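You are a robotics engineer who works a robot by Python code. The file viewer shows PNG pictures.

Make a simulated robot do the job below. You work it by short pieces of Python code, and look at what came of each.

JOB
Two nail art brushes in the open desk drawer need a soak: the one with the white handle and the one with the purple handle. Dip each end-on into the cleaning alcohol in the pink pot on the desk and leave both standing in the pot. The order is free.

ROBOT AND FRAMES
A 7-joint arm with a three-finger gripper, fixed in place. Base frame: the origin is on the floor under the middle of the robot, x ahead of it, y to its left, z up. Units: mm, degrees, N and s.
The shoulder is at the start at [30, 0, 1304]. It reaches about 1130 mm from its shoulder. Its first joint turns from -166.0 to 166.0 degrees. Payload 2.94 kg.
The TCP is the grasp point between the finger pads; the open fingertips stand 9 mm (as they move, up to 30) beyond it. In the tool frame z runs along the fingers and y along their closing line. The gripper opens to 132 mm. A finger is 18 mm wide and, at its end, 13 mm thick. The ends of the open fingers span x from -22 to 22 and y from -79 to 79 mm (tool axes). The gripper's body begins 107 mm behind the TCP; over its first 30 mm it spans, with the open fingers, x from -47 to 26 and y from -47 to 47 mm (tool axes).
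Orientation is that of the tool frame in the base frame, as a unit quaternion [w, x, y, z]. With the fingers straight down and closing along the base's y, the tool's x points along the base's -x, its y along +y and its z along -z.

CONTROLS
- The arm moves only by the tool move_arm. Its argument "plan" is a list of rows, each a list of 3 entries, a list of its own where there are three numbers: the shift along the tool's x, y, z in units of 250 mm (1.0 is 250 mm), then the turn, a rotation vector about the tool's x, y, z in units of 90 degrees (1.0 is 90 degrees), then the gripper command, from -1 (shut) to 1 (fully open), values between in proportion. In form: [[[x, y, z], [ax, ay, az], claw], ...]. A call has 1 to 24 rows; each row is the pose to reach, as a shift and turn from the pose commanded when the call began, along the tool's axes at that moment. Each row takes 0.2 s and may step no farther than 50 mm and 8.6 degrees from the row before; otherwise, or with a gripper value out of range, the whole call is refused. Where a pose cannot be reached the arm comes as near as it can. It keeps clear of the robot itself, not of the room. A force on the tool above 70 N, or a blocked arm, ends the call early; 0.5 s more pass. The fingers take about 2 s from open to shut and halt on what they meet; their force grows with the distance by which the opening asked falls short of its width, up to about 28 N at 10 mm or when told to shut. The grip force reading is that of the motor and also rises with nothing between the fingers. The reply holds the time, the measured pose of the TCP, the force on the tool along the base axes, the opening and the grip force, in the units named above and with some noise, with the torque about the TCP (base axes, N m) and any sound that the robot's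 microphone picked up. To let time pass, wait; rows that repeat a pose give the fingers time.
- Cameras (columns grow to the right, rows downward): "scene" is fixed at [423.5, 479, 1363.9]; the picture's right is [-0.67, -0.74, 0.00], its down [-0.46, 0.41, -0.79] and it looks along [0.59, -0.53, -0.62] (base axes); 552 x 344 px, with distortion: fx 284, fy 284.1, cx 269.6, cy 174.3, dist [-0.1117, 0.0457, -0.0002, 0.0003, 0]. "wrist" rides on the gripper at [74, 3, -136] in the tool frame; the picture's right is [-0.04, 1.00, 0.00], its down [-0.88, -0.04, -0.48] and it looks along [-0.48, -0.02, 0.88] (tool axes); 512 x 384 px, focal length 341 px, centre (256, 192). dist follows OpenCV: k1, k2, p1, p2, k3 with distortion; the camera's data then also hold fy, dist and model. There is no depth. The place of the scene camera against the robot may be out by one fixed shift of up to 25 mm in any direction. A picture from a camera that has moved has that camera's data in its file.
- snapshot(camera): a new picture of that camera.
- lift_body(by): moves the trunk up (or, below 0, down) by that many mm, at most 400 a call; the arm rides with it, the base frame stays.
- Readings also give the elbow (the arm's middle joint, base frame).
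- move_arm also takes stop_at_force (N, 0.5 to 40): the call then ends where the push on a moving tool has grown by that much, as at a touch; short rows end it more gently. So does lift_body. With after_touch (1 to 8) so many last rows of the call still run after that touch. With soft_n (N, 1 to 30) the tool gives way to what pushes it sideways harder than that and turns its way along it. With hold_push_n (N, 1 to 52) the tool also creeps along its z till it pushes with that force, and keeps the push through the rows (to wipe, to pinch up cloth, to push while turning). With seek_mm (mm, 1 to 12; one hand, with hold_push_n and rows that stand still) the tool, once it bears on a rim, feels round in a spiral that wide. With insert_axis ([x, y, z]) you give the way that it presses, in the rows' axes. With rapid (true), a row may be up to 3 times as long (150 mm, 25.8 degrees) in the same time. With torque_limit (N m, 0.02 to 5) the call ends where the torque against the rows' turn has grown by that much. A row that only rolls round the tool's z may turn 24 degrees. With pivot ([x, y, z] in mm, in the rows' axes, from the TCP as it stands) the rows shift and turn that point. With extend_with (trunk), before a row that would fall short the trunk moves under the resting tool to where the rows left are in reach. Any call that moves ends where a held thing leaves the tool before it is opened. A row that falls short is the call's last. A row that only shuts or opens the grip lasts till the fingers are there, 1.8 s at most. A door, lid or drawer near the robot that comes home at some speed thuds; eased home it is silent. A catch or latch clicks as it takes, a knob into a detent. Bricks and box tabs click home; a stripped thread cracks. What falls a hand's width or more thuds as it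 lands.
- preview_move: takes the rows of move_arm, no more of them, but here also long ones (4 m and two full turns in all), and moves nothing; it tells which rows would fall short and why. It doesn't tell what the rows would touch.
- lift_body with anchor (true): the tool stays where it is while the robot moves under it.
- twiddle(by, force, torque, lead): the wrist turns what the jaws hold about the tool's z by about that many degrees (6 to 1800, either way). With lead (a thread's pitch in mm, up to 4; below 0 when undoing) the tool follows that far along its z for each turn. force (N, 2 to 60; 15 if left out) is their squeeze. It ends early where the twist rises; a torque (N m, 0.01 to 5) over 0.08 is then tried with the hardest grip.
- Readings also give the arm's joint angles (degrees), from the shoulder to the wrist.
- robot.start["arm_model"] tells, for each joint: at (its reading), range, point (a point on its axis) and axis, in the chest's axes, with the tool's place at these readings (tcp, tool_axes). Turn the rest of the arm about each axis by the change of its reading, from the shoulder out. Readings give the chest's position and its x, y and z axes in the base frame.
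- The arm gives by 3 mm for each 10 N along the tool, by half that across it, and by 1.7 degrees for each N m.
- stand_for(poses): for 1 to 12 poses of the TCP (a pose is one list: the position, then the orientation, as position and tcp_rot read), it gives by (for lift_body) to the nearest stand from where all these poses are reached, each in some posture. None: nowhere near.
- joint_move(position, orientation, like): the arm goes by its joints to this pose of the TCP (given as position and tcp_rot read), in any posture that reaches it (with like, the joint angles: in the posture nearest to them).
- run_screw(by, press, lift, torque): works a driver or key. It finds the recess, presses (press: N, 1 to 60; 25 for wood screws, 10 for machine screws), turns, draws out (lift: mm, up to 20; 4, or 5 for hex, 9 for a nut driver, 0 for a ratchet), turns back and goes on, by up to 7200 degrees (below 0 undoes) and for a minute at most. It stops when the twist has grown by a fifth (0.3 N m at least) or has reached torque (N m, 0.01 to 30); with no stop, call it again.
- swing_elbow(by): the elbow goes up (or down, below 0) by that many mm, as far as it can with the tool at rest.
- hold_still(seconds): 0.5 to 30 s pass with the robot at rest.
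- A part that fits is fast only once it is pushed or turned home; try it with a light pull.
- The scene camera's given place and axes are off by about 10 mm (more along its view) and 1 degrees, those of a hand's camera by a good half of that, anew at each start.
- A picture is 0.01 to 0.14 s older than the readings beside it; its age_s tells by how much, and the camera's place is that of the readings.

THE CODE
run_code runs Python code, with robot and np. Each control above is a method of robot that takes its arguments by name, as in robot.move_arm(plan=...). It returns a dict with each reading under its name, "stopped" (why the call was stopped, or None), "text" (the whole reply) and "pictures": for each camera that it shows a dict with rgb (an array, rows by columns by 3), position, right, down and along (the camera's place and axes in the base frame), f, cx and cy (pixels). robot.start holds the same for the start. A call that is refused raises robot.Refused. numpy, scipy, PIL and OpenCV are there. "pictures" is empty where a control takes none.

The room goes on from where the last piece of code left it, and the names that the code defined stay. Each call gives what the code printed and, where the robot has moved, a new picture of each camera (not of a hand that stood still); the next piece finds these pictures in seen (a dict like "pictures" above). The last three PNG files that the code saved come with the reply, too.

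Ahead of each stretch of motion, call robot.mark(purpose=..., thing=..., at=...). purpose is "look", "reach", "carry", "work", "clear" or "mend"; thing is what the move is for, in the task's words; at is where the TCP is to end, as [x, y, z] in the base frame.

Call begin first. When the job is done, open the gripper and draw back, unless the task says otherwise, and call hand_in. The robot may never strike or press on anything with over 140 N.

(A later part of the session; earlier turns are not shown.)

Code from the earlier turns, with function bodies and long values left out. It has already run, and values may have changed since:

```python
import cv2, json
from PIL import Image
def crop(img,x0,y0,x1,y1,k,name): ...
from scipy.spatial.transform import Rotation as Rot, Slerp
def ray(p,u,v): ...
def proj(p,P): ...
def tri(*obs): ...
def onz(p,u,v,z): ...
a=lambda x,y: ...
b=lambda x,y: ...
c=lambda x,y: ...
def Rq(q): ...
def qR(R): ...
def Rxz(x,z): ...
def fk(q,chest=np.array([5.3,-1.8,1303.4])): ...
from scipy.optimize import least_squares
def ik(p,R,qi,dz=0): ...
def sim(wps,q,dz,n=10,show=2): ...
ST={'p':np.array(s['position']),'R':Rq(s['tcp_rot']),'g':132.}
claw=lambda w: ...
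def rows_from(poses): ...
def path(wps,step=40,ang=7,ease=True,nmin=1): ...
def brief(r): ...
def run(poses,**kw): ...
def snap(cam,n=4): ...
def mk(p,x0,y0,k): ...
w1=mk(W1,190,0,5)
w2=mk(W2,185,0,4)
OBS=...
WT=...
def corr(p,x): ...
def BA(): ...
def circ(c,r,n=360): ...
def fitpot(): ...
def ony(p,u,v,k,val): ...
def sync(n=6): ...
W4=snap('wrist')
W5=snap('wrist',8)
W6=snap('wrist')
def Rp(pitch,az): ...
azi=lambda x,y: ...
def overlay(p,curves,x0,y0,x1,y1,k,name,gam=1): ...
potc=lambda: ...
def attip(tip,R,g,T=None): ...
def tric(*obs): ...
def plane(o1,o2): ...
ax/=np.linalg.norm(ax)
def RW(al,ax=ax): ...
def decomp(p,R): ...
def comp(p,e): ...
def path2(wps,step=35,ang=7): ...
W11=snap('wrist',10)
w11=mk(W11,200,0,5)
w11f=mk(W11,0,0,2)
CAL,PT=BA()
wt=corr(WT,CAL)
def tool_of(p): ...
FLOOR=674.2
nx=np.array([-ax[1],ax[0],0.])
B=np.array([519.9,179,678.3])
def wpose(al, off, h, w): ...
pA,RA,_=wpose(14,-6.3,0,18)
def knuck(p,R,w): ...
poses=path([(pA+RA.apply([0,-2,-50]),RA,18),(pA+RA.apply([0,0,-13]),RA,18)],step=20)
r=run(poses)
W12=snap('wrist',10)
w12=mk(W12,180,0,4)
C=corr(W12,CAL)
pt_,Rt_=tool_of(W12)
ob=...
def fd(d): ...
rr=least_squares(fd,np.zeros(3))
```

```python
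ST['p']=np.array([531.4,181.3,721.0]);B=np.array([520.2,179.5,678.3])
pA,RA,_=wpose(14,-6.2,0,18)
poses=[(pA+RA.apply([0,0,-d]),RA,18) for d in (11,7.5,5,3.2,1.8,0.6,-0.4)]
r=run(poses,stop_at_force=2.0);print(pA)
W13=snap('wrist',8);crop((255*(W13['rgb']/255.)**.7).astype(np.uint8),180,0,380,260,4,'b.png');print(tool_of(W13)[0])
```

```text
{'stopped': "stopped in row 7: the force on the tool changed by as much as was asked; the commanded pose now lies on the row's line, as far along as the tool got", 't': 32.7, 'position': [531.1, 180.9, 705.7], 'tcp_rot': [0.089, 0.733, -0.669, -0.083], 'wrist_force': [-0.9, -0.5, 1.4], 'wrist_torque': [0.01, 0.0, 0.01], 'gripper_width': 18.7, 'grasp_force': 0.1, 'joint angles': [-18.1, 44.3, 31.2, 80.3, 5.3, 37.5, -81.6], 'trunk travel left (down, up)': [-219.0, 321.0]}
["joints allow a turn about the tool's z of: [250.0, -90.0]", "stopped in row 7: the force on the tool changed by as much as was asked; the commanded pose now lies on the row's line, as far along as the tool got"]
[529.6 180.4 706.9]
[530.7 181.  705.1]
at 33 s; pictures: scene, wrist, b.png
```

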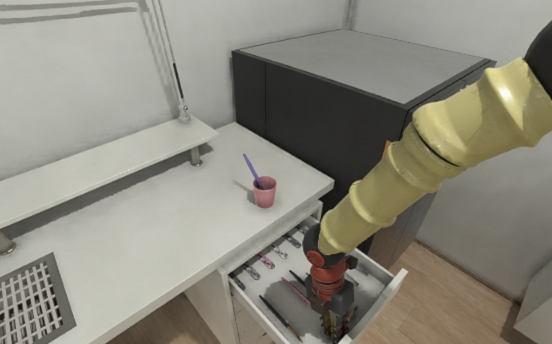

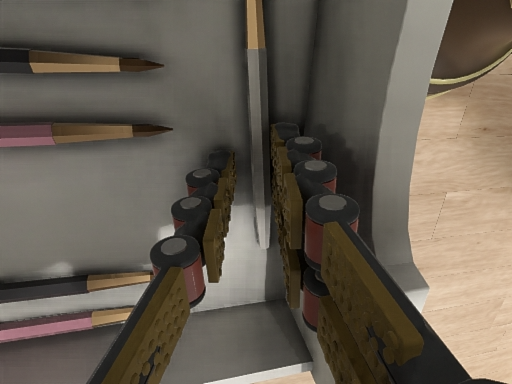

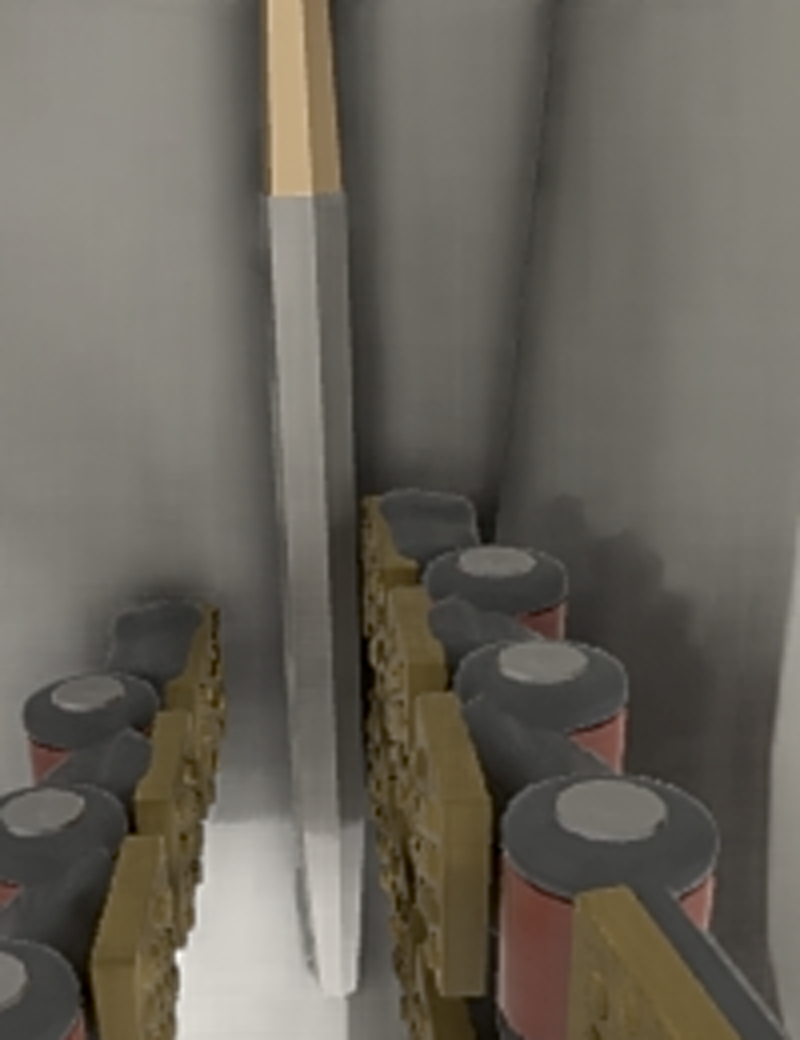

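```python
w13=mk(W13,180,0,4);C=corr(W13,CAL);pt_,Rt_=tool_of(W13)
ob=[('white ferr',w13(307,195)[1:]),('white end',w13(338,995)[1:]),('black tip',(164.5,66)),('black ferr',(30.5,61)),('pink ferr',(53,133.5)),('black2 ferr',(88.5,283.5)),('pink2 ferr',(92,319.5)),('notch L out',(429,287))]
rr=least_squares(fd,np.zeros(3));print('shift',rr.x,rr.fun,'tcp',pt_+rr.x)
cur=np.array([530.4,180.9,706.7]);ST['p']=cur;ST['R']=RA
assert np.linalg.norm((pt_+rr.x-cur)[:2])<1.5
seq=[(12,-5.4,.3),(10.5,-5,.3),(10,-2,.4),(9.5,2,.4),(9,6,.4),(7.5,8,.4),(4,6.5,.5),(1,6,.5)]
poses=[wpose(al,off,h,18) for al,off,h in seq]
for p,R,g in poses: print(p,[float(k) for k in knuck(p,R,g)])
robot.mark(purpose='reach',thing='brush with the white handle',at=poses[-1][0].round().tolist())
r=run(poses,stop_at_force=8)
W14=snap('wrist',8);crop((255*(W14['rgb']/255.)**.7).astype(np.uint8),180,0,380,260,4,'b.png');print(tool_of(W14)[0])
```

```text
shift [ 0.4 -0.8  1.5] [ 0.4 -0.1  0.1 -0.5 -0.8 -0.6  0.  -0.1  0.4  1.  -0.5  1.2  0.5  0.8
 -0.2 -1.2] tcp [531.1 180.2 706.6]
[529.5 180.4 706.9] [498.6, 503.8, 509.2, 500.6]
[529.2 180.4 706.6] [498.2, 502.7, 507.4, 500.9]
[532.  180.6 706.6] [500.9, 505.2, 509.7, 503.8]
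[535.7 181.  706.5] [504.6, 508.7, 513.0, 507.7]
[539.5 181.3 706.4] [508.3, 512.2, 516.3, 511.7]
[540.7 181.5 706.1] [509.5, 512.8, 516.2, 513.6]
[537.6 181.2 705.3] [506.2, 507.9, 509.7, 511.8]
[535.6 181.  704.5] [504.1, 504.6, 505.0, 511.2]
{'stopped': None, 't': 34.8, 'position': [535.2, 181.7, 704.3], 'tcp_rot': [0.007, 0.738, -0.675, -0.005], 'wrist_force': [0.0, 0.4, 0.9], 'wrist_torque': [-0.02, 0.02, -0.01], 'gripper_width': 18.7, 'grasp_force': 0.1, 'joint angles': [-19.5, 37.8, 36.2, 87.1, 0.5, 19.5, -76.0], 'trunk travel left (down, up)': [-219.0, 321.0]}
["joints allow a turn about the tool's z of: [250.0, -90.0]"]
[537.5 180.7 704.1]
at 35 s; pictures: scene, wrist, b.png
```

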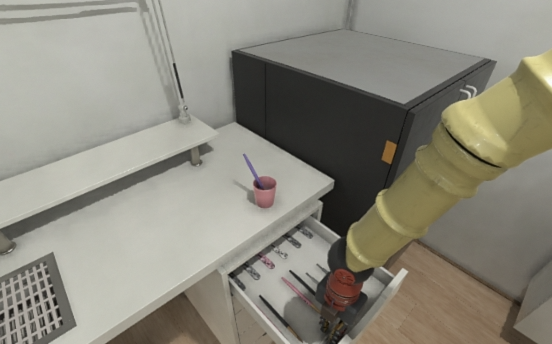

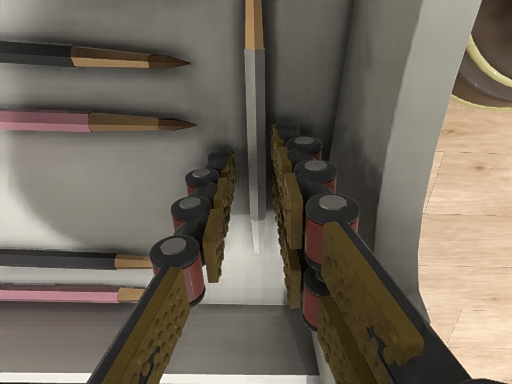

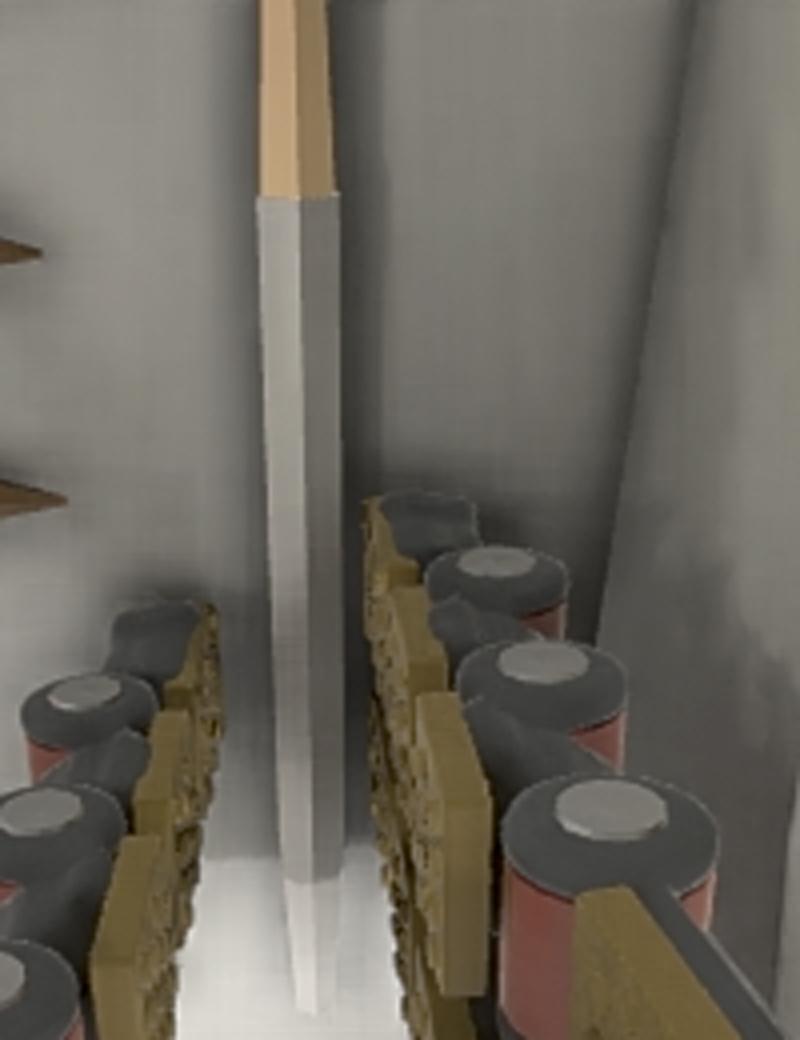

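```python
p=ST['p']+[0,0,-0.1]
r=run([(p,ST['R'],1),(p,ST['R'],1)])
W15=snap('wrist',8);crop((255*(W15['rgb']/255.)**.7).astype(np.uint8),180,0,380,270,4,'b.png')
```

```text
{'stopped': None, 't': 36.2, 'position': [536.6, 180.5, 704.9], 'tcp_rot': [0.008, 0.738, -0.675, -0.005], 'wrist_force': [-0.2, 0.0, 0.0], 'wrist_torque': [-0.01, 0.02, 0.0], 'gripper_width': 9.1, 'grasp_force': 27.1, 'joint angles': [-19.5, 37.7, 36.2, 87.1, 0.4, 19.7, -76.0], 'trunk travel left (down, up)': [-219.0, 321.0]}
["joints allow a turn about the tool's z of: [250.0, -90.0]"]
at 36 s; pictures: scene, wrist, b.png
```

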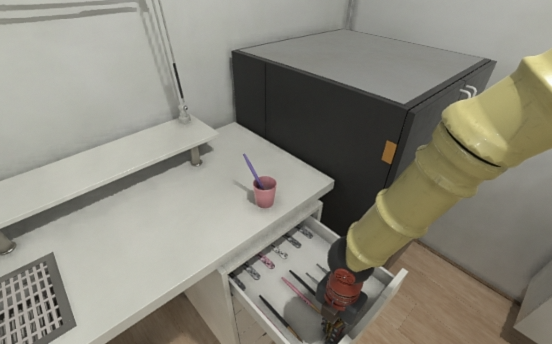

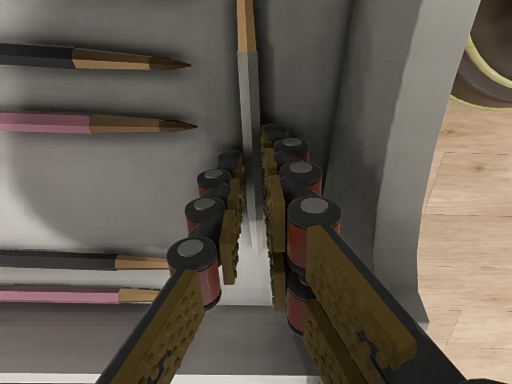

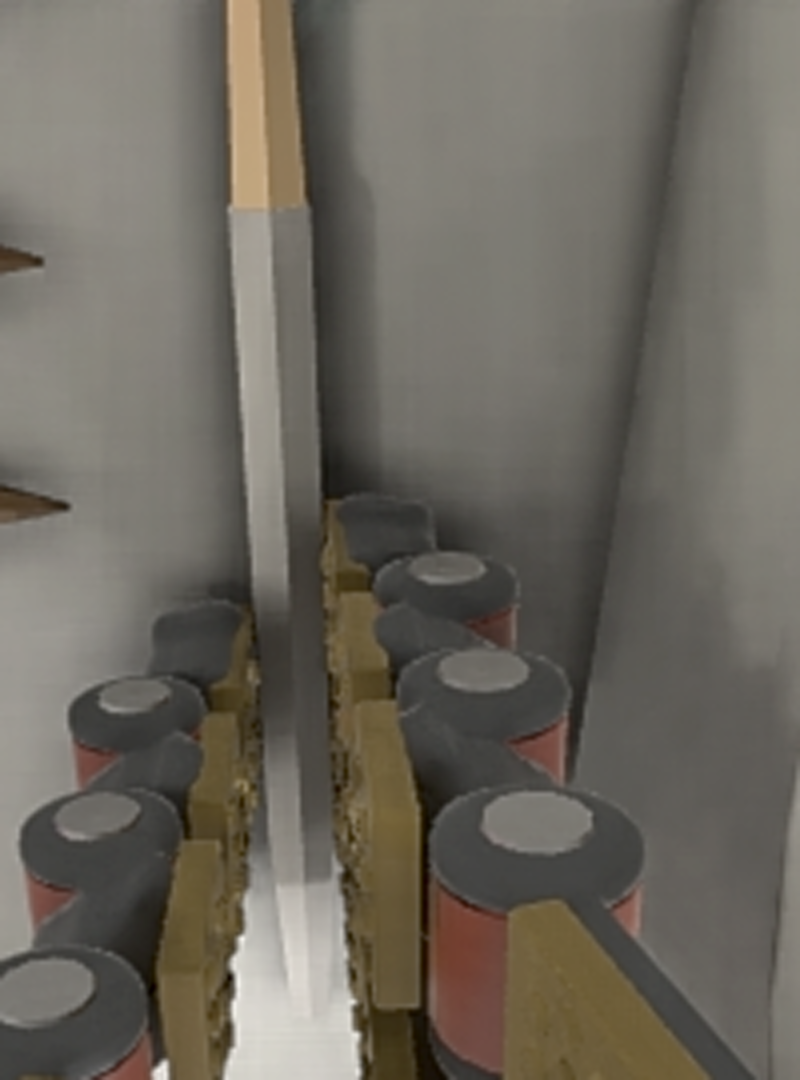

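```python
w15=mk(W15,180,0,4)
f_=ony(wt,*w15(268,208)[1:],2,26);e_=ony(wt,*w15(308,1018)[1:],2,26);print(f_,e_,'purple was',ony(wt,246.5,28.8,2,26))
TIP=np.array([115+f_[0]-ony(wt,246.5,28.8,2,26)[0],0,26.]);print(TIP)
POT=fitpot()
def attip2(tip,e,g):
    p=np.array(tip,float)
    for i in range(5): R=comp(p,e);p=np.array(tip,float)-R.apply(TIP)
    return p,R,g
EF=(85,0,-13)
wps=[(ST['p']+[3,0,40],ST['R'],1),([562,177,815],(4,0,-70),1),([655,156,925],(32,0,-48),1),attip2([790,108,918],(70,0,-22),1),attip2([858,105,920],(84,0,-14),1),attip2([869,105,897],EF,1)]
poses=path2(wps,step=32,ang=6.5);print(len(poses))
q=np.array(r['joint angles'])
for p,R,g in poses:
    q,e=ik(p,R,q,-148);print(p,'tip',p+R.apply(TIP),q,round(e,1))
fin=attip2([872,99.5,823],EF,1);print(fin[0],'cam',fin[0]+fin[1].apply([98,3,-125]))
print(robot.preview_move(plan=rows_from((poses+[fin])[-24:]))['text'])
```

```text
[55.9 -0.6 26. ] [-54.9  -0.7  26. ] purple was [64.8 -0.2 26. ]
[106.   0.  26.]
[870.9  92.6 889.6  32.6 816.6  23.3] [-0.5  0.3  0.8 -0.2 -0.8 -0.3 -0.2  0.1 -0.4  0.8  0.9  0.6  0.1 -0.2
  0.4  0.8  0.1 -0.6 -0.2 -0.9  0.3 -0.4  0.2  0.1  0.7 -0.7 -0.1 -0.1
  1.1  1.   0.8 -1.5 -0.5 -1.3  0.1  0.2]
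22
[536.2 181.  719.7] tip [545.9  75.4 693.7] [-19.6  37.4  35.7  87.    1.1  21.1 -76.9] 0.0
[539.5 180.9 750.2] tip [548.9  75.3 724.2] [-19.5  34.3  34.7  88.7   1.   23.4 -76.8] 0.0
[547.2 179.7 779.9] tip [553.3  74.  753.4] [-19.2  31.1  34.   90.4   0.7  24.1 -74.6] 0.0
[558.8 177.6 808.2] tip [559.1  72.1 780.3] [-18.6  27.9  33.5  92.    0.4  23.5 -71.1] 0.0
[573.1 174.5 834.9] tip [567.2  69.9 804.2] [-17.9  24.8  33.3  93.5   0.4  21.7 -67.5] 0.0
[588.  170.6 856.2] tip [576.4  67.7 821.5] [-17.   22.1  33.4  95.    0.4  18.5 -63.9] 0.0
[602.5 166.6 873.7] tip [586.1  66.2 834.3] [-16.3  19.8  33.8  96.2   0.5  14.6 -60.4] 0.0
[617.2 162.9 889.4] tip [596.7  65.4 844.7] [-15.5  17.9  34.3  97.3   0.6  10.3 -57.1] 0.0
[632.1 159.5 904. ] tip [608.7  65.6 853.5] [-14.9  16.4  34.9  98.1   1.    5.8 -54. ] 0.0
[647.7 156.8 918.4] tip [622.3  67.1 861.6] [-14.3  14.6  36.3  98.1   3.8   1.3 -53.3] 0.0
[664.2 155.2 933.3] tip [637.9  70.2 870.1] [-13.8  14.   36.3  98.7  -1.3  -3.5 -44.7] 0.0
[681.4 154.2 948.9] tip [655.4  74.4 879.1] [-13.4  13.3  36.9  98.6  -0.5  -8.1 -41.9] 0.0
[699.2 153.5 964.5] tip [674.5  79.3 888.3] [-13.   12.9  37.5  98.2  -0.3 -12.9 -38.6] 0.0
[717.3 152.9 979.5] tip [695.2  84.9 897.1] [-12.6  13.   38.1  97.5  -0.2 -17.8 -35.2] 0.0
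[735.7 152.3 993.2] tip [717.2  90.7 905. ] [-12.2  13.4  38.8  96.5  -0.1 -22.9 -31.9] 0.0
[ 754.2  151.5 1004.9] tip [740.4  96.7 911.5] [-11.9  14.3  39.7  95.   -0.1 -28.3 -28.5] 0.0
[ 772.7  150.4 1013.8] tip [764.5 102.5 916. ] [-11.5  15.8  40.6  93.1  -0.  -33.9 -25.2] 0.0
[ 791.   148.8 1019.2] tip [789.5 107.9 918. ] [-11.1  18.   41.5  90.7   0.  -39.9 -21.9] 0.0
[ 807.8  143.4 1022. ] tip [813.7 109.3 918.5] [-10.5  20.5  42.6  88.1   0.  -46.2 -18.9] 0.0
[ 824.5  134.5 1024.2] tip [838.3 106.9 919.4] [ -9.7  23.4  43.5  85.1   0.  -52.4 -16.1] 0.0
[ 844.3  126.7 1016.9] tip [864.2 105.  911.8] [ -8.9  27.7  43.8  81.    0.1 -56.9 -13.3] 0.0
[ 848.7  126.  1002.2] tip [869. 105. 897.] [ -8.8  29.8  43.9  79.4   0.1 -57.9 -12.9] 0.0
[851.8 120.6 928.2] cam [723.1  82.4 843.3]
every row is in reach
at 36 s; pictures: scene, wrist
```

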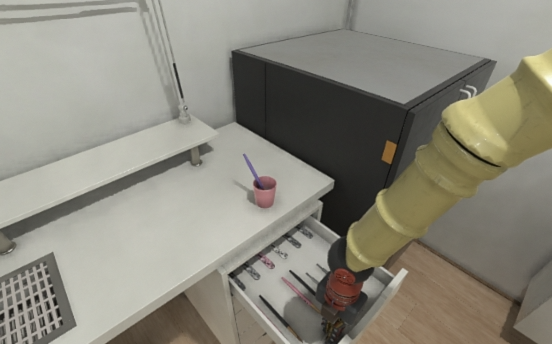

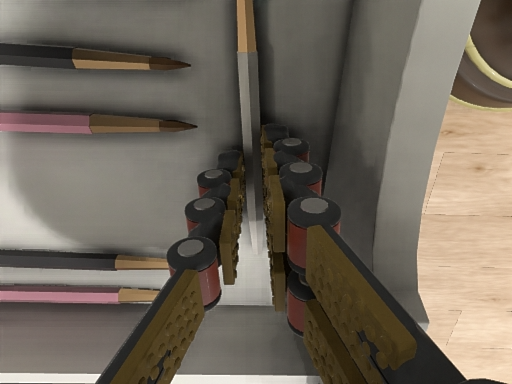

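```python
robot.mark(purpose='carry',thing='brush with the white handle',at=fin[0].round().tolist())
r=run(poses)
S16=snap('scene',8);W16=snap('wrist',4);Rm=Rq(r['tcp_rot']);pm=np.array(r['position']);print('tip',pm+Rm.apply(TIP),tool_of(W16)[0]+tool_of(W16)[1].apply(TIP))
overlay(S16,[[pm+Rm.apply(x) for x in (TIP,[56,0,26],[-55,0,26])]]+potc(),220,100,360,230,7,'b.png')
```

```text
{'stopped': 'stopped in row 8: the held thing left the tool; the commanded pose is now the measured one', 't': 38.1, 'position': [606.2, 164.5, 875.5], 'tcp_rot': [0.136, -0.603, 0.785, -0.054], 'wrist_force': [0.6, 0.1, 0.7], 'wrist_torque': [0.04, 0.01, 0.01], 'gripper_width': 0.0, 'grasp_force': 23.9, 'joint angles': [-15.8, 17.9, 34.4, 97.3, 0.6, 13.3, -59.6], 'trunk travel left (down, up)': [-219.0, 321.0]}
["joints allow a turn about the tool's z of: [230.0, -110.0]", 'stopped in row 8: the held thing left the tool; the commanded pose is now the measured one']
tip [588.3  64.7 834.9] [588.   65.  833.8]
at 38 s; pictures: scene, wrist, b.png
```

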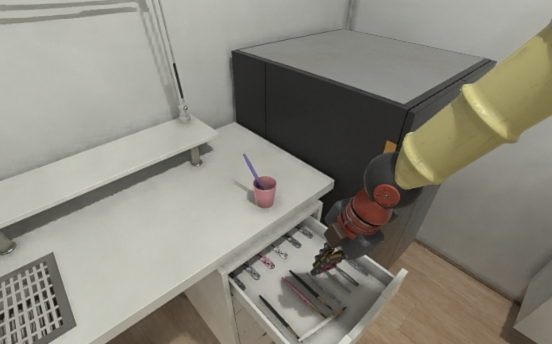

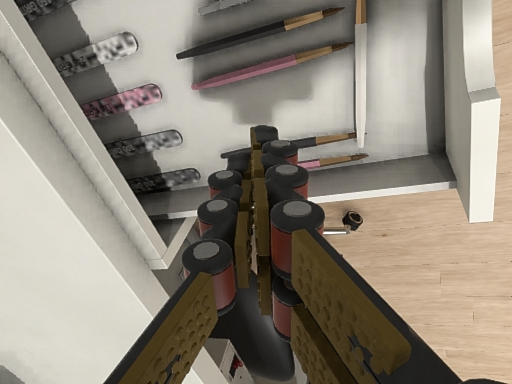

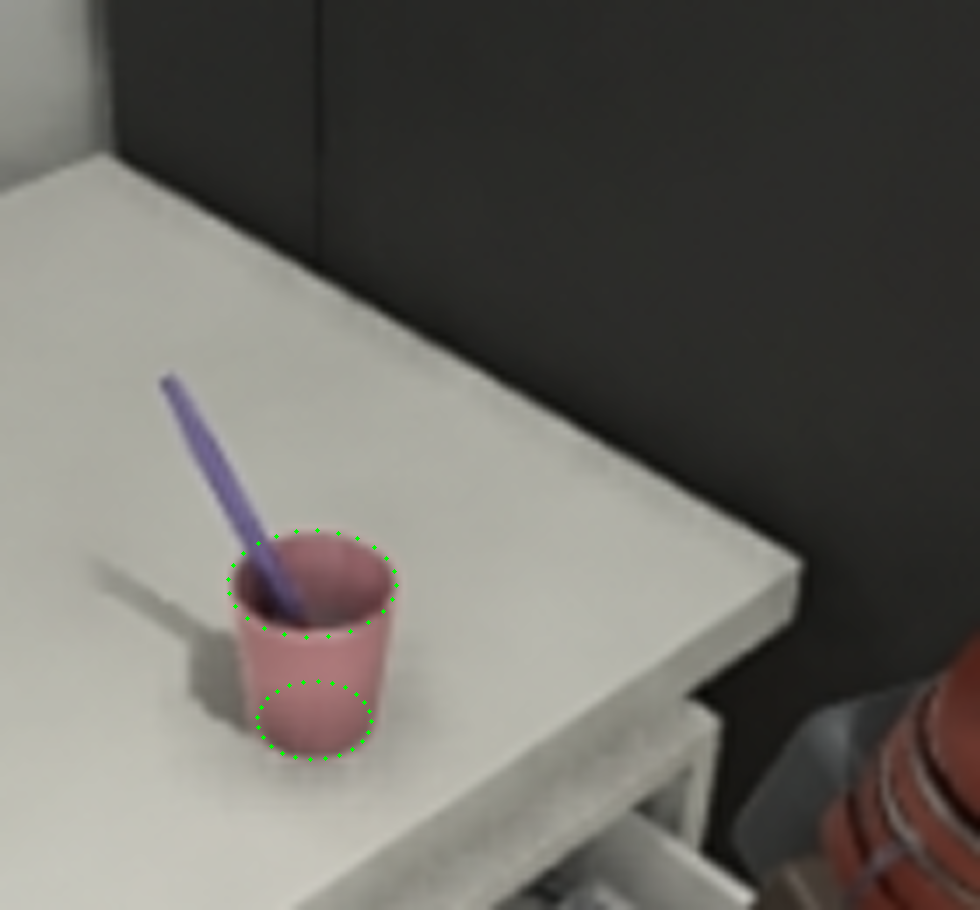

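```python
W16=snap('wrist',8);S16=snap('scene',10)
crop(W16['rgb'],160,0,420,200,4,'a.png');crop(S16['rgb'],250,250,380,344,8,'b.png')
g=lambda w:cv2.resize((255*(w['rgb'][100:270,205:300]/255.)**.6).astype(np.uint8),None,fx=6,fy=6,interpolation=cv2.INTER_CUBIC)
Image.fromarray(np.hstack([g(W6),g(W15)])).save('c.png')
print(r['text'])
```

```text
t: 38.1
position: [606.2, 164.5, 875.5]
tcp_rot: [0.136, -0.603, 0.785, -0.054]
wrist_force: [0.6, 0.1, 0.7]
wrist_torque: [0.04, 0.01, 0.01]
gripper_width: 0.0
grasp_force: 23.9
joint angles: [-15.8, 17.9, 34.4, 97.3, 0.6, 13.3, -59.6]
elbow: [293.9, 75.0, 1473.1]
joints allow a turn about the tool's z of: [230.0, -110.0]
trunk travel left (down, up): [-219.0, 321.0]
chest position: [5.0, 3.0, 1153.7]
chest axes: [[1.0, 0.0, -0.0045], [0.0, 1.0, -0.0019], [0.0045, 0.0019, 1.0]]
stopped in row 8: the held thing left the tool; the commanded pose is now the measured one
at 38 s; pictures: a.png, b.png, c.png
```

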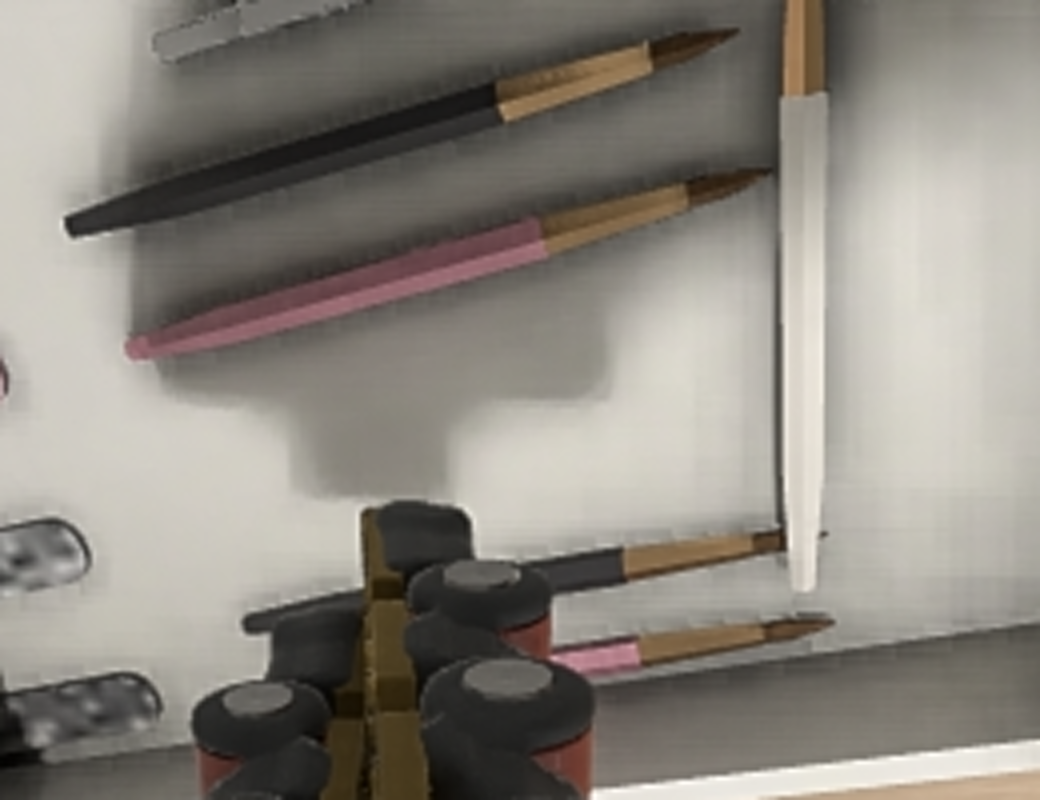

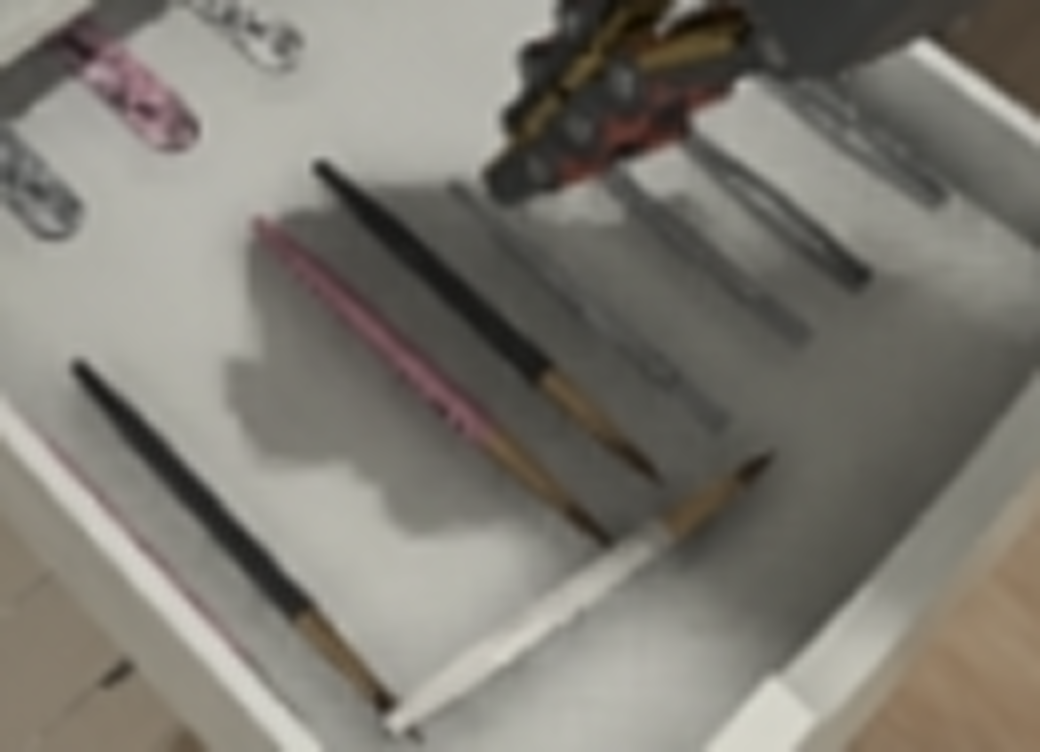

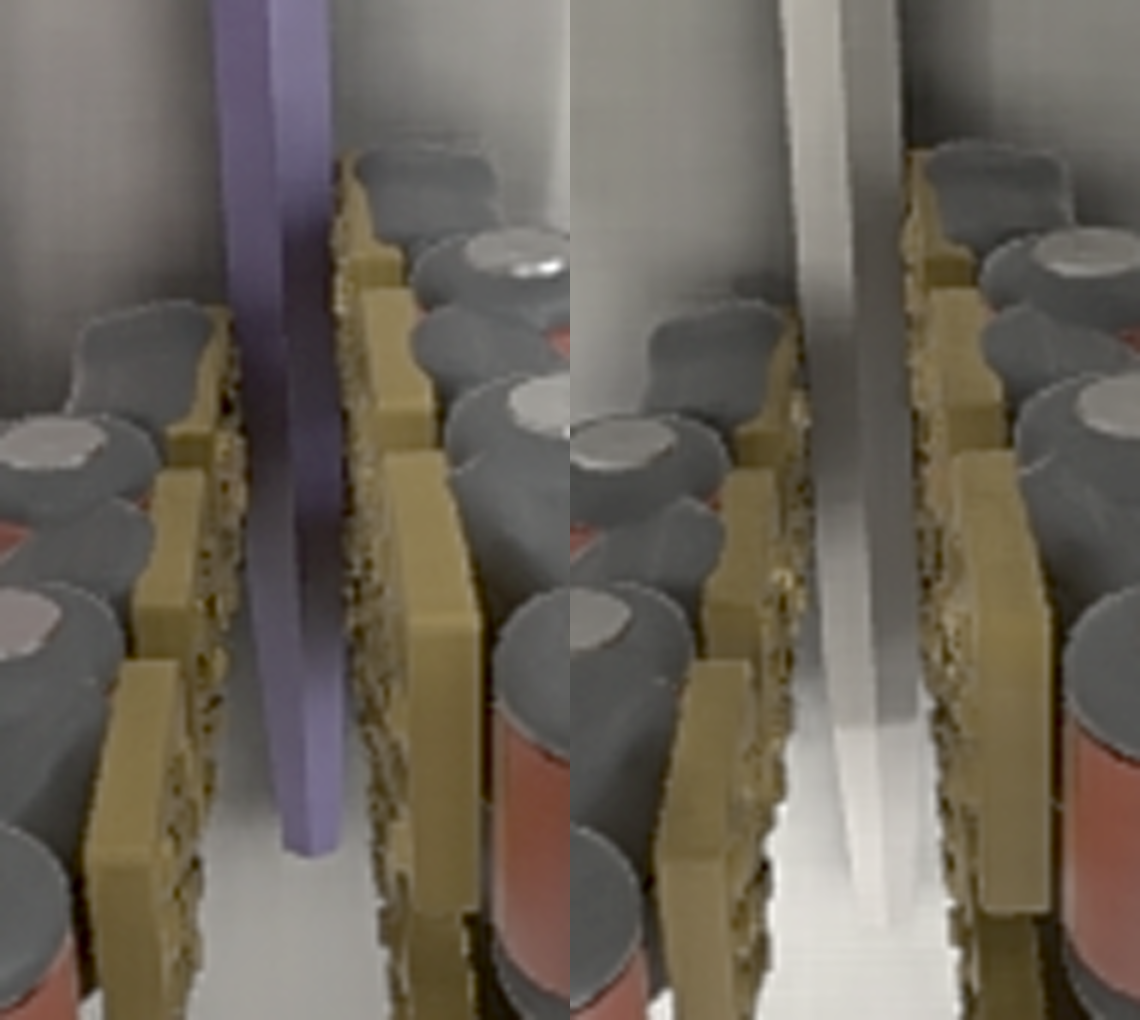

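```python
w16=mk(W16,160,0,4);s16=mk(S16,250,250,8);C=corr(W16,CAL);pt_,Rt_=tool_of(W16)
ob=[('black tip',w16(740,32)[1:]),('black ferr',w16(501,102)[1:]),('black end',w16(68,227)[1:]),('pink ferr',w16(544,237)[1:]),('pink end',w16(130,349)[1:]),('pink2 ferr',w16(639,653)[1:]),('notch L out',(501,97))]
rr=least_squares(fd,np.zeros(3));print('shift',rr.x,rr.fun,'tcp',pt_+rr.x,pt_)
C['position']=C['position']+rr.x;CS=corr(S16,CAL)
for n,q1,q2 in [('w ferr',(803,96),(667,528)),('w end',(804,590),(388,728)),('black2 ferr',(625,563),(303,614)),('pink ferr',(544,237),(487,440)),('black ferr',(501,102),(541,377)),('pink tip',(774,171),(614,544)),('black2 tip',(830,535),(424,743))]:
    print(n,*tri((C,*w16(*q1)[1:]),(CS,*s16(*q2)[1:])),onz(C,*w16(*q1)[1:],679))
print('w tip',onz(CS,*s16(778,452)[1:],677), PT['black2 ferr'],PT['black2 tip'])
```

```text
shift [-1.3 -0.5  1.7] [ 0.2 -0.6 -0.3 -0.5  0.6  0.3 -0.  -0.1 -0.4  0.5  0.3  0.  -0.2  0.4] tcp [604.6 164.1 876.2] [605.9 164.7 874.5]
w ferr [555.5 144.9 684.2] [0.2, 0.2] [555.9 145.9 679. ]
w end [571.2 253.3 688.6] [0.1, 0.1] [571.9 258.6 679. ]
black2 ferr [614.6 244.  676.4] [0.3, 0.3] [613.7 242.7 679. ]
pink ferr [614.9 160.3 675.5] [0.4, 0.4] [613.8 159.5 679. ]
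black ferr [617.3 130.8 675.4] [0.8, 0.8] [615.7 130.2 679. ]
pink tip [563.9 158.6 679.5] [0.3, 0.3] [563.6 158.7 679. ]
black2 tip [563.7 245.1 678.1] [0.2, 0.2] [563.8 244.7 679. ]
w tip [548.1  95.3 677. ] [613.9 244.1 677.8] [563.3 244.8 677.3]
at 38 s; pictures: none, as the robot has not moved
```

```python
ST['p']=np.array([605.3,164.4,875.5]);ST['R']=Rot.concatenate([Rt_,Rq(r['tcp_rot'])]).mean();ST['g']=24.
ax2=np.array([548.1-571.5,95.3-255.5,0]);ax2/=np.linalg.norm(ax2)
R2=RW(0,ax2);G2=np.array([548.1,95.3,0])-ax2*106
robot.mark(purpose='mend',thing='brush with the white handle',at=[round(G2[0]),round(G2[1]),703])
r=run(path2([(G2+[3,-2,765],R2,24),(G2+[0,0,716],R2,24)],step=28,ang=6))
W17=snap('wrist',8);crop((255*(W17['rgb']/255.)**.7).astype(np.uint8),0,0,512,384,2,'b.png');print(tool_of(W17)[0],ST['p'])
```

```text
{'stopped': None, 't': 40.2, 'position': [563.8, 200.6, 715.4], 'tcp_rot': [0.001, -0.656, 0.755, 0.0], 'wrist_force': [-0.2, -0.1, 0.5], 'wrist_torque': [0.0, -0.01, 0.01], 'gripper_width': 24.1, 'grasp_force': 0.1, 'joint angles': [-20.5, 38.6, 34.7, 83.9, 0.3, 22.3, -61.6], 'trunk travel left (down, up)': [-219.0, 321.0]}
["joints allow a turn about the tool's z of: [230.0, -110.0]"]
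[562.3 200.3 715.6] [563.4 200.2 716. ]
at 40 s; pictures: scene, wrist, b.png
```

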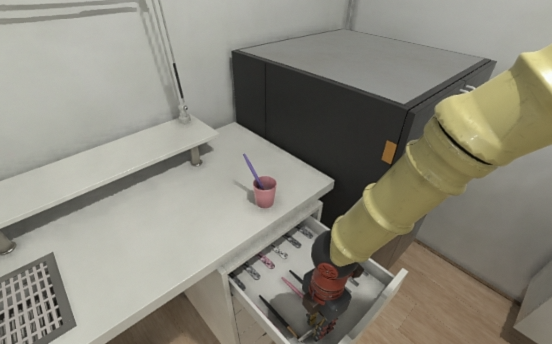

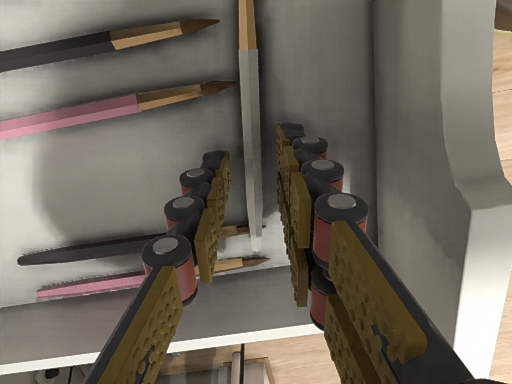

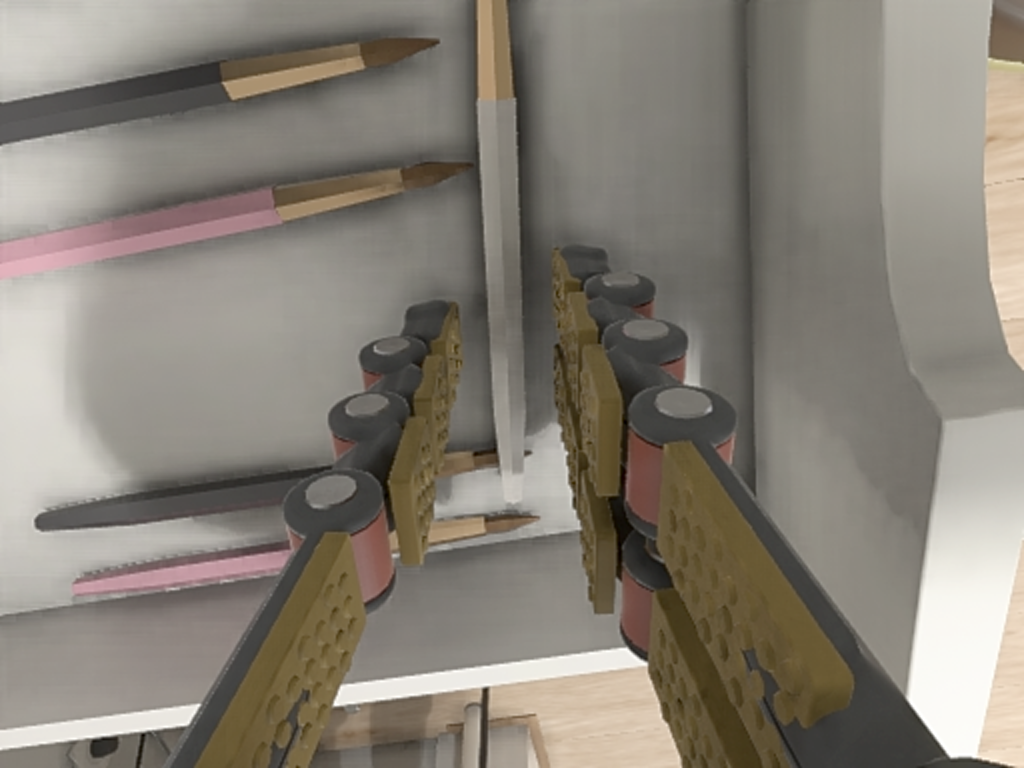

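```python
C17=corr(W17,CAL);w17=mk(W17,0,0,2)
print('end',tri((C,*w16(804,590)[1:]),(C17,*w17(512,503)[1:])),'b2tip',tri((C,*w16(830,535)[1:]),(C17,*w17(533,453)[1:])))
p=ST['p'].copy()
poses=[(p+[0,0,-dz],R2,24) for dz in (3.5,7,9,10.3,11.3,12.1,12.9,13.7,14.5,15.3)]
r=run(poses,stop_at_force=4.0)
W18=snap('wrist',4);print(tool_of(W18)[0])
```

```text
end (array([571.2, 253.6, 688. ]), [0.0, 0.0]) b2tip (array([564. , 249.7, 669.3]), [0.3, 0.3])
{'stopped': "stopped in row 10: the force on the tool changed by as much as was asked; the commanded pose now lies on the row's line, as far along as the tool got", 't': 43.0, 'position': [563.2, 201.4, 703.3], 'tcp_rot': [0.002, -0.655, 0.756, 0.0], 'wrist_force': [0.6, 0.9, 0.4], 'wrist_torque': [0.02, -0.01, 0.02], 'gripper_width': 24.1, 'grasp_force': 0.1, 'joint angles': [-20.5, 40.2, 34.9, 82.9, 0.3, 21.6, -61.6], 'trunk travel left (down, up)': [-219.0, 321.0]}
["joints allow a turn about the tool's z of: [230.0, -110.0]", "stopped in row 10: the force on the tool changed by as much as was asked; the commanded pose now lies on the row's line, as far along as the tool got"]
[563.6 200.9 703.1]
at 43 s; pictures: scene, wrist
```

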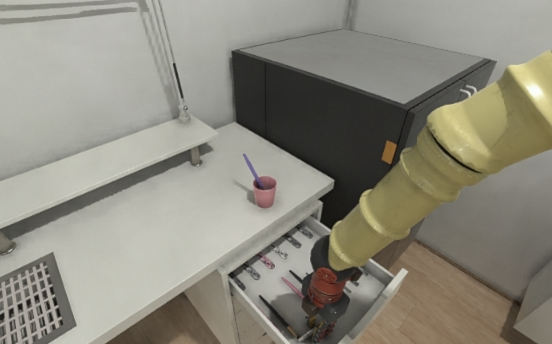

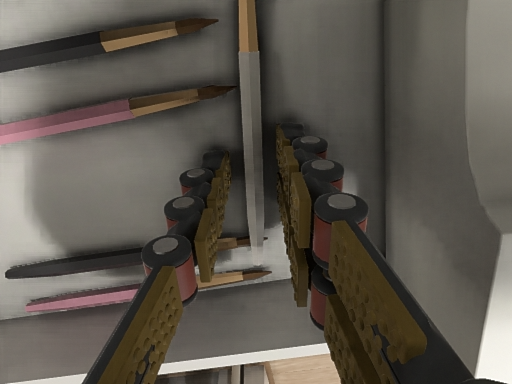

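```python
ST['p']=np.array([563.3,200.8,703.2]);ST['R']=R2
p=ST['p']+[0,0,-0.1]
r=run([(p,R2,3.5),(p,R2,3.5)])
W19=snap('wrist',8);crop((255*(W19['rgb']/255.)**.7).astype(np.uint8),180,0,380,270,4,'b.png')
```

```text
{'stopped': None, 't': 43.9, 'position': [563.4, 201.4, 703.5], 'tcp_rot': [0.001, -0.655, 0.756, 0.0], 'wrist_force': [-0.5, -0.1, -0.2], 'wrist_torque': [0.0, 0.02, 0.0], 'gripper_width': 9.2, 'grasp_force': 12.2, 'joint angles': [-20.5, 40.2, 34.9, 82.8, 0.1, 21.7, -61.4], 'trunk travel left (down, up)': [-219.0, 321.0]}
["joints allow a turn about the tool's z of: [230.0, -110.0]"]
at 44 s; pictures: scene, wrist, b.png
```

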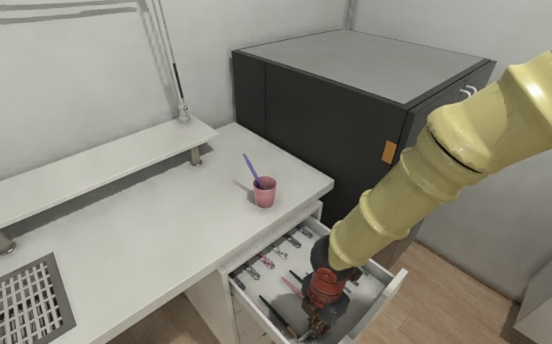

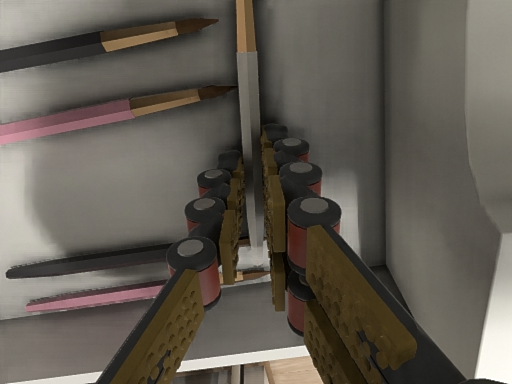

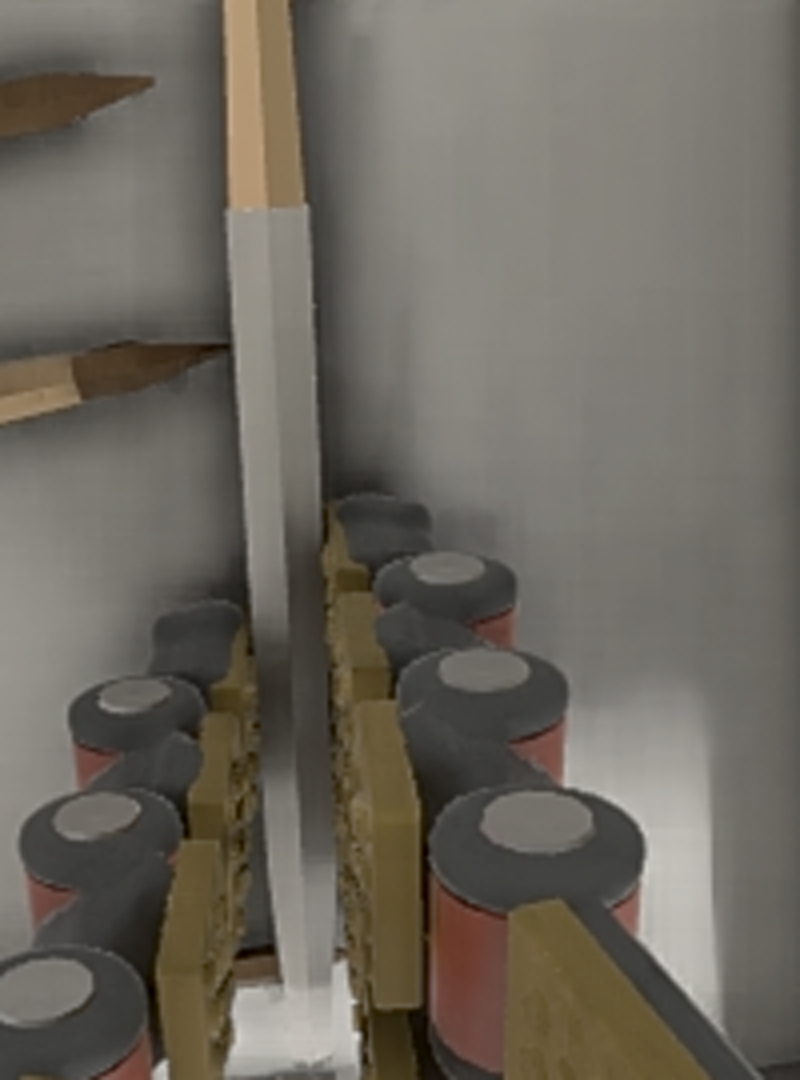

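```python
robot.mark(purpose='carry',thing='brush with the white handle',at=fin[0].round().tolist())
p=ST['p'].copy()
r=run([(p+[0,0,dz],R2,3.5) for dz in (4,13,25,33)])
W20=snap('wrist',8)
g=lambda w:cv2.resize((255*(w['rgb'][0:285,205:300]/255.)**.9).astype(np.uint8),None,fx=4,fy=4,interpolation=cv2.INTER_CUBIC)
Image.fromarray(np.hstack([g(W15),g(W19),g(W20)])).save('c.png')
```

```text
{'stopped': None, 't': 45.1, 'position': [562.4, 200.7, 734.4], 'tcp_rot': [0.002, -0.655, 0.756, 0.001], 'wrist_force': [-0.2, 0.1, 0.2], 'wrist_torque': [-0.03, 0.01, 0.02], 'gripper_width': 9.2, 'grasp_force': 11.6, 'joint angles': [-20.5, 36.6, 34.4, 85.0, 0.2, 23.6, -61.5], 'trunk travel left (down, up)': [-219.0, 321.0]}
["joints allow a turn about the tool's z of: [230.0, -110.0]"]
at 45 s; pictures: scene, wrist, c.png
```

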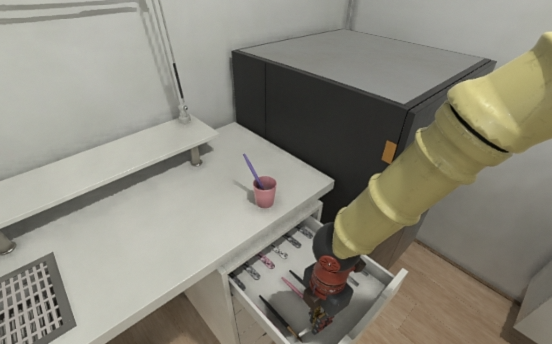

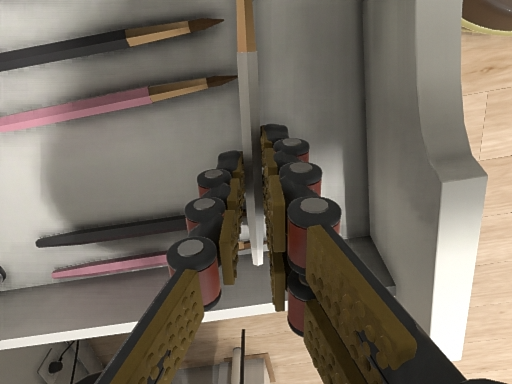

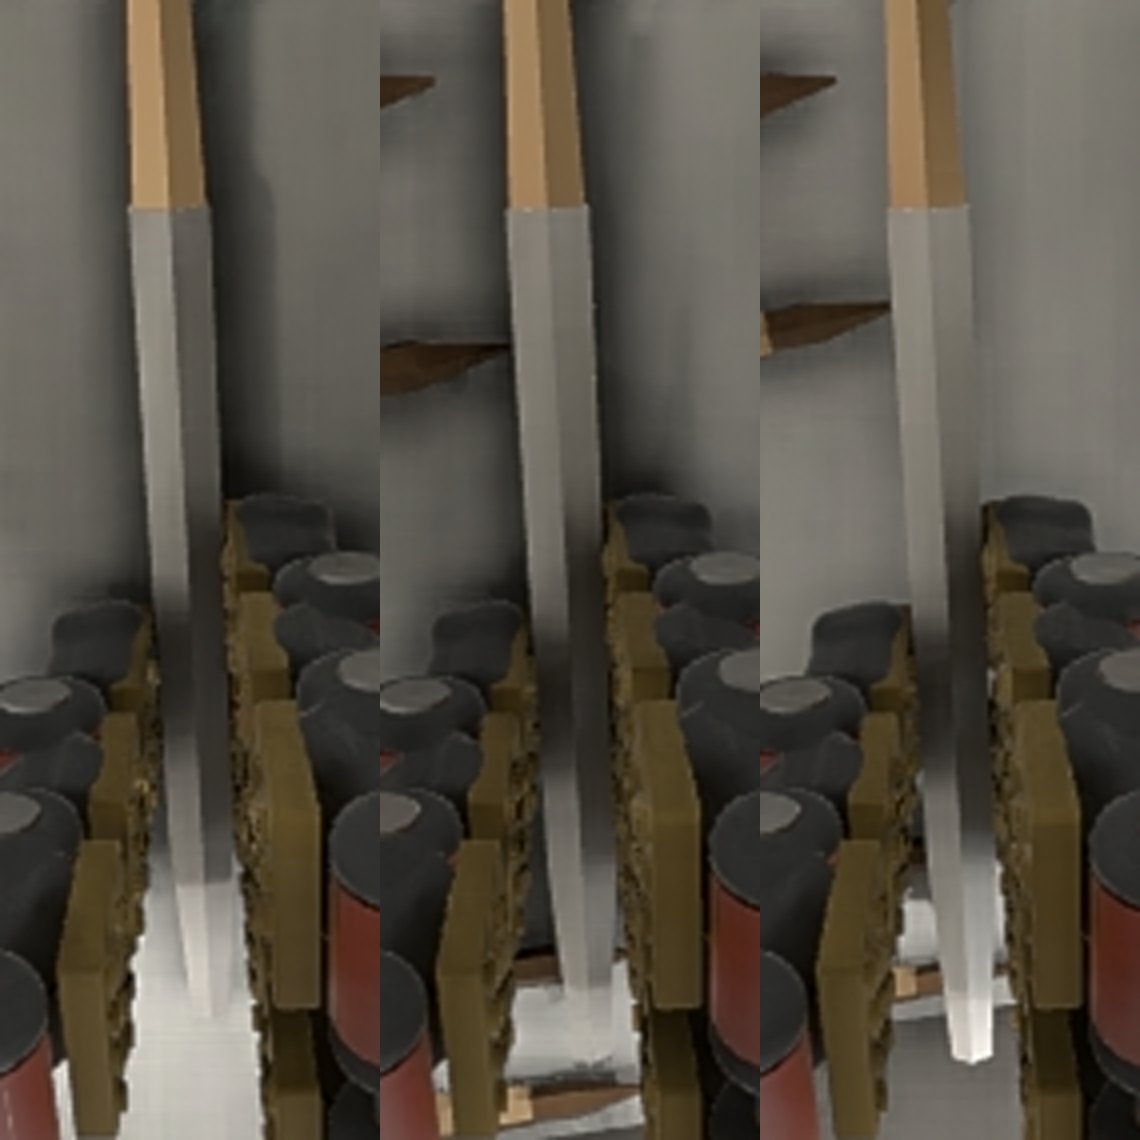

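```python
TIP=np.array([106.3,-0.4,25.7]);EF=(84,0,-13);GW=3.5
wps=[([574,196,810],(4,0,-58),GW),([660,165,925],(32,0,-42),GW),attip2([790,108,918],(69,0,-21),GW),attip2([857,105,920],(83,0,-14),GW),attip2([868,105,897],EF,GW)]
poses=[(p,R,GW) for p,R,g in path2(wps,step=29,ang=5.8)];print(len(poses))
tips=np.array([p+R.apply(TIP) for p,R,g in poses]);print(tips[-8:])
pv=robot.preview_move(plan=rows_from(poses))['text'];print(pv)
assert 'every row' in pv
r=run(poses)
S21=snap('scene',8);W21=snap('wrist',4);Rm=Rq(r['tcp_rot']);pm=np.array(r['position']);print('tip',pm+Rm.apply(TIP),tool_of(W21)[0]+tool_of(W21)[1].apply(TIP))
overlay(S21,[[pm+Rm.apply(x) for x in (TIP,[56,0,23],[-55,0,17])]]+potc(),220,100,360,230,7,'b.png')
```

```text
22
[[728.9  99.3 907.5]
 [751.4 103.  913.3]
 [774.3 106.2 917. ]
 [797.2 108.5 918.2]
 [818.9 108.  918.7]
 [841.3 106.1 919.6]
 [863.8 105.  910.3]
 [868.  105.  897. ]]
every row is in reach
{'stopped': None, 't': 50.0, 'position': [850.9, 125.7, 1005.1], 'tcp_rot': [0.67, -0.139, 0.729, -0.023], 'wrist_force': [0.2, 0.2, -0.3], 'wrist_torque': [0.02, 0.0, -0.03], 'gripper_width': 9.2, 'grasp_force': 11.9, 'joint angles': [-8.5, 27.4, 44.7, 80.2, -0.3, -56.6, -12.7], 'trunk travel left (down, up)': [-219.0, 321.0]}
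["joints allow a turn about the tool's z of: [180.0, -160.0]"]
tip [869.5 104.4 899.4] [868.9 102.5 899.4]
at 50 s; pictures: scene, wrist, b.png
```

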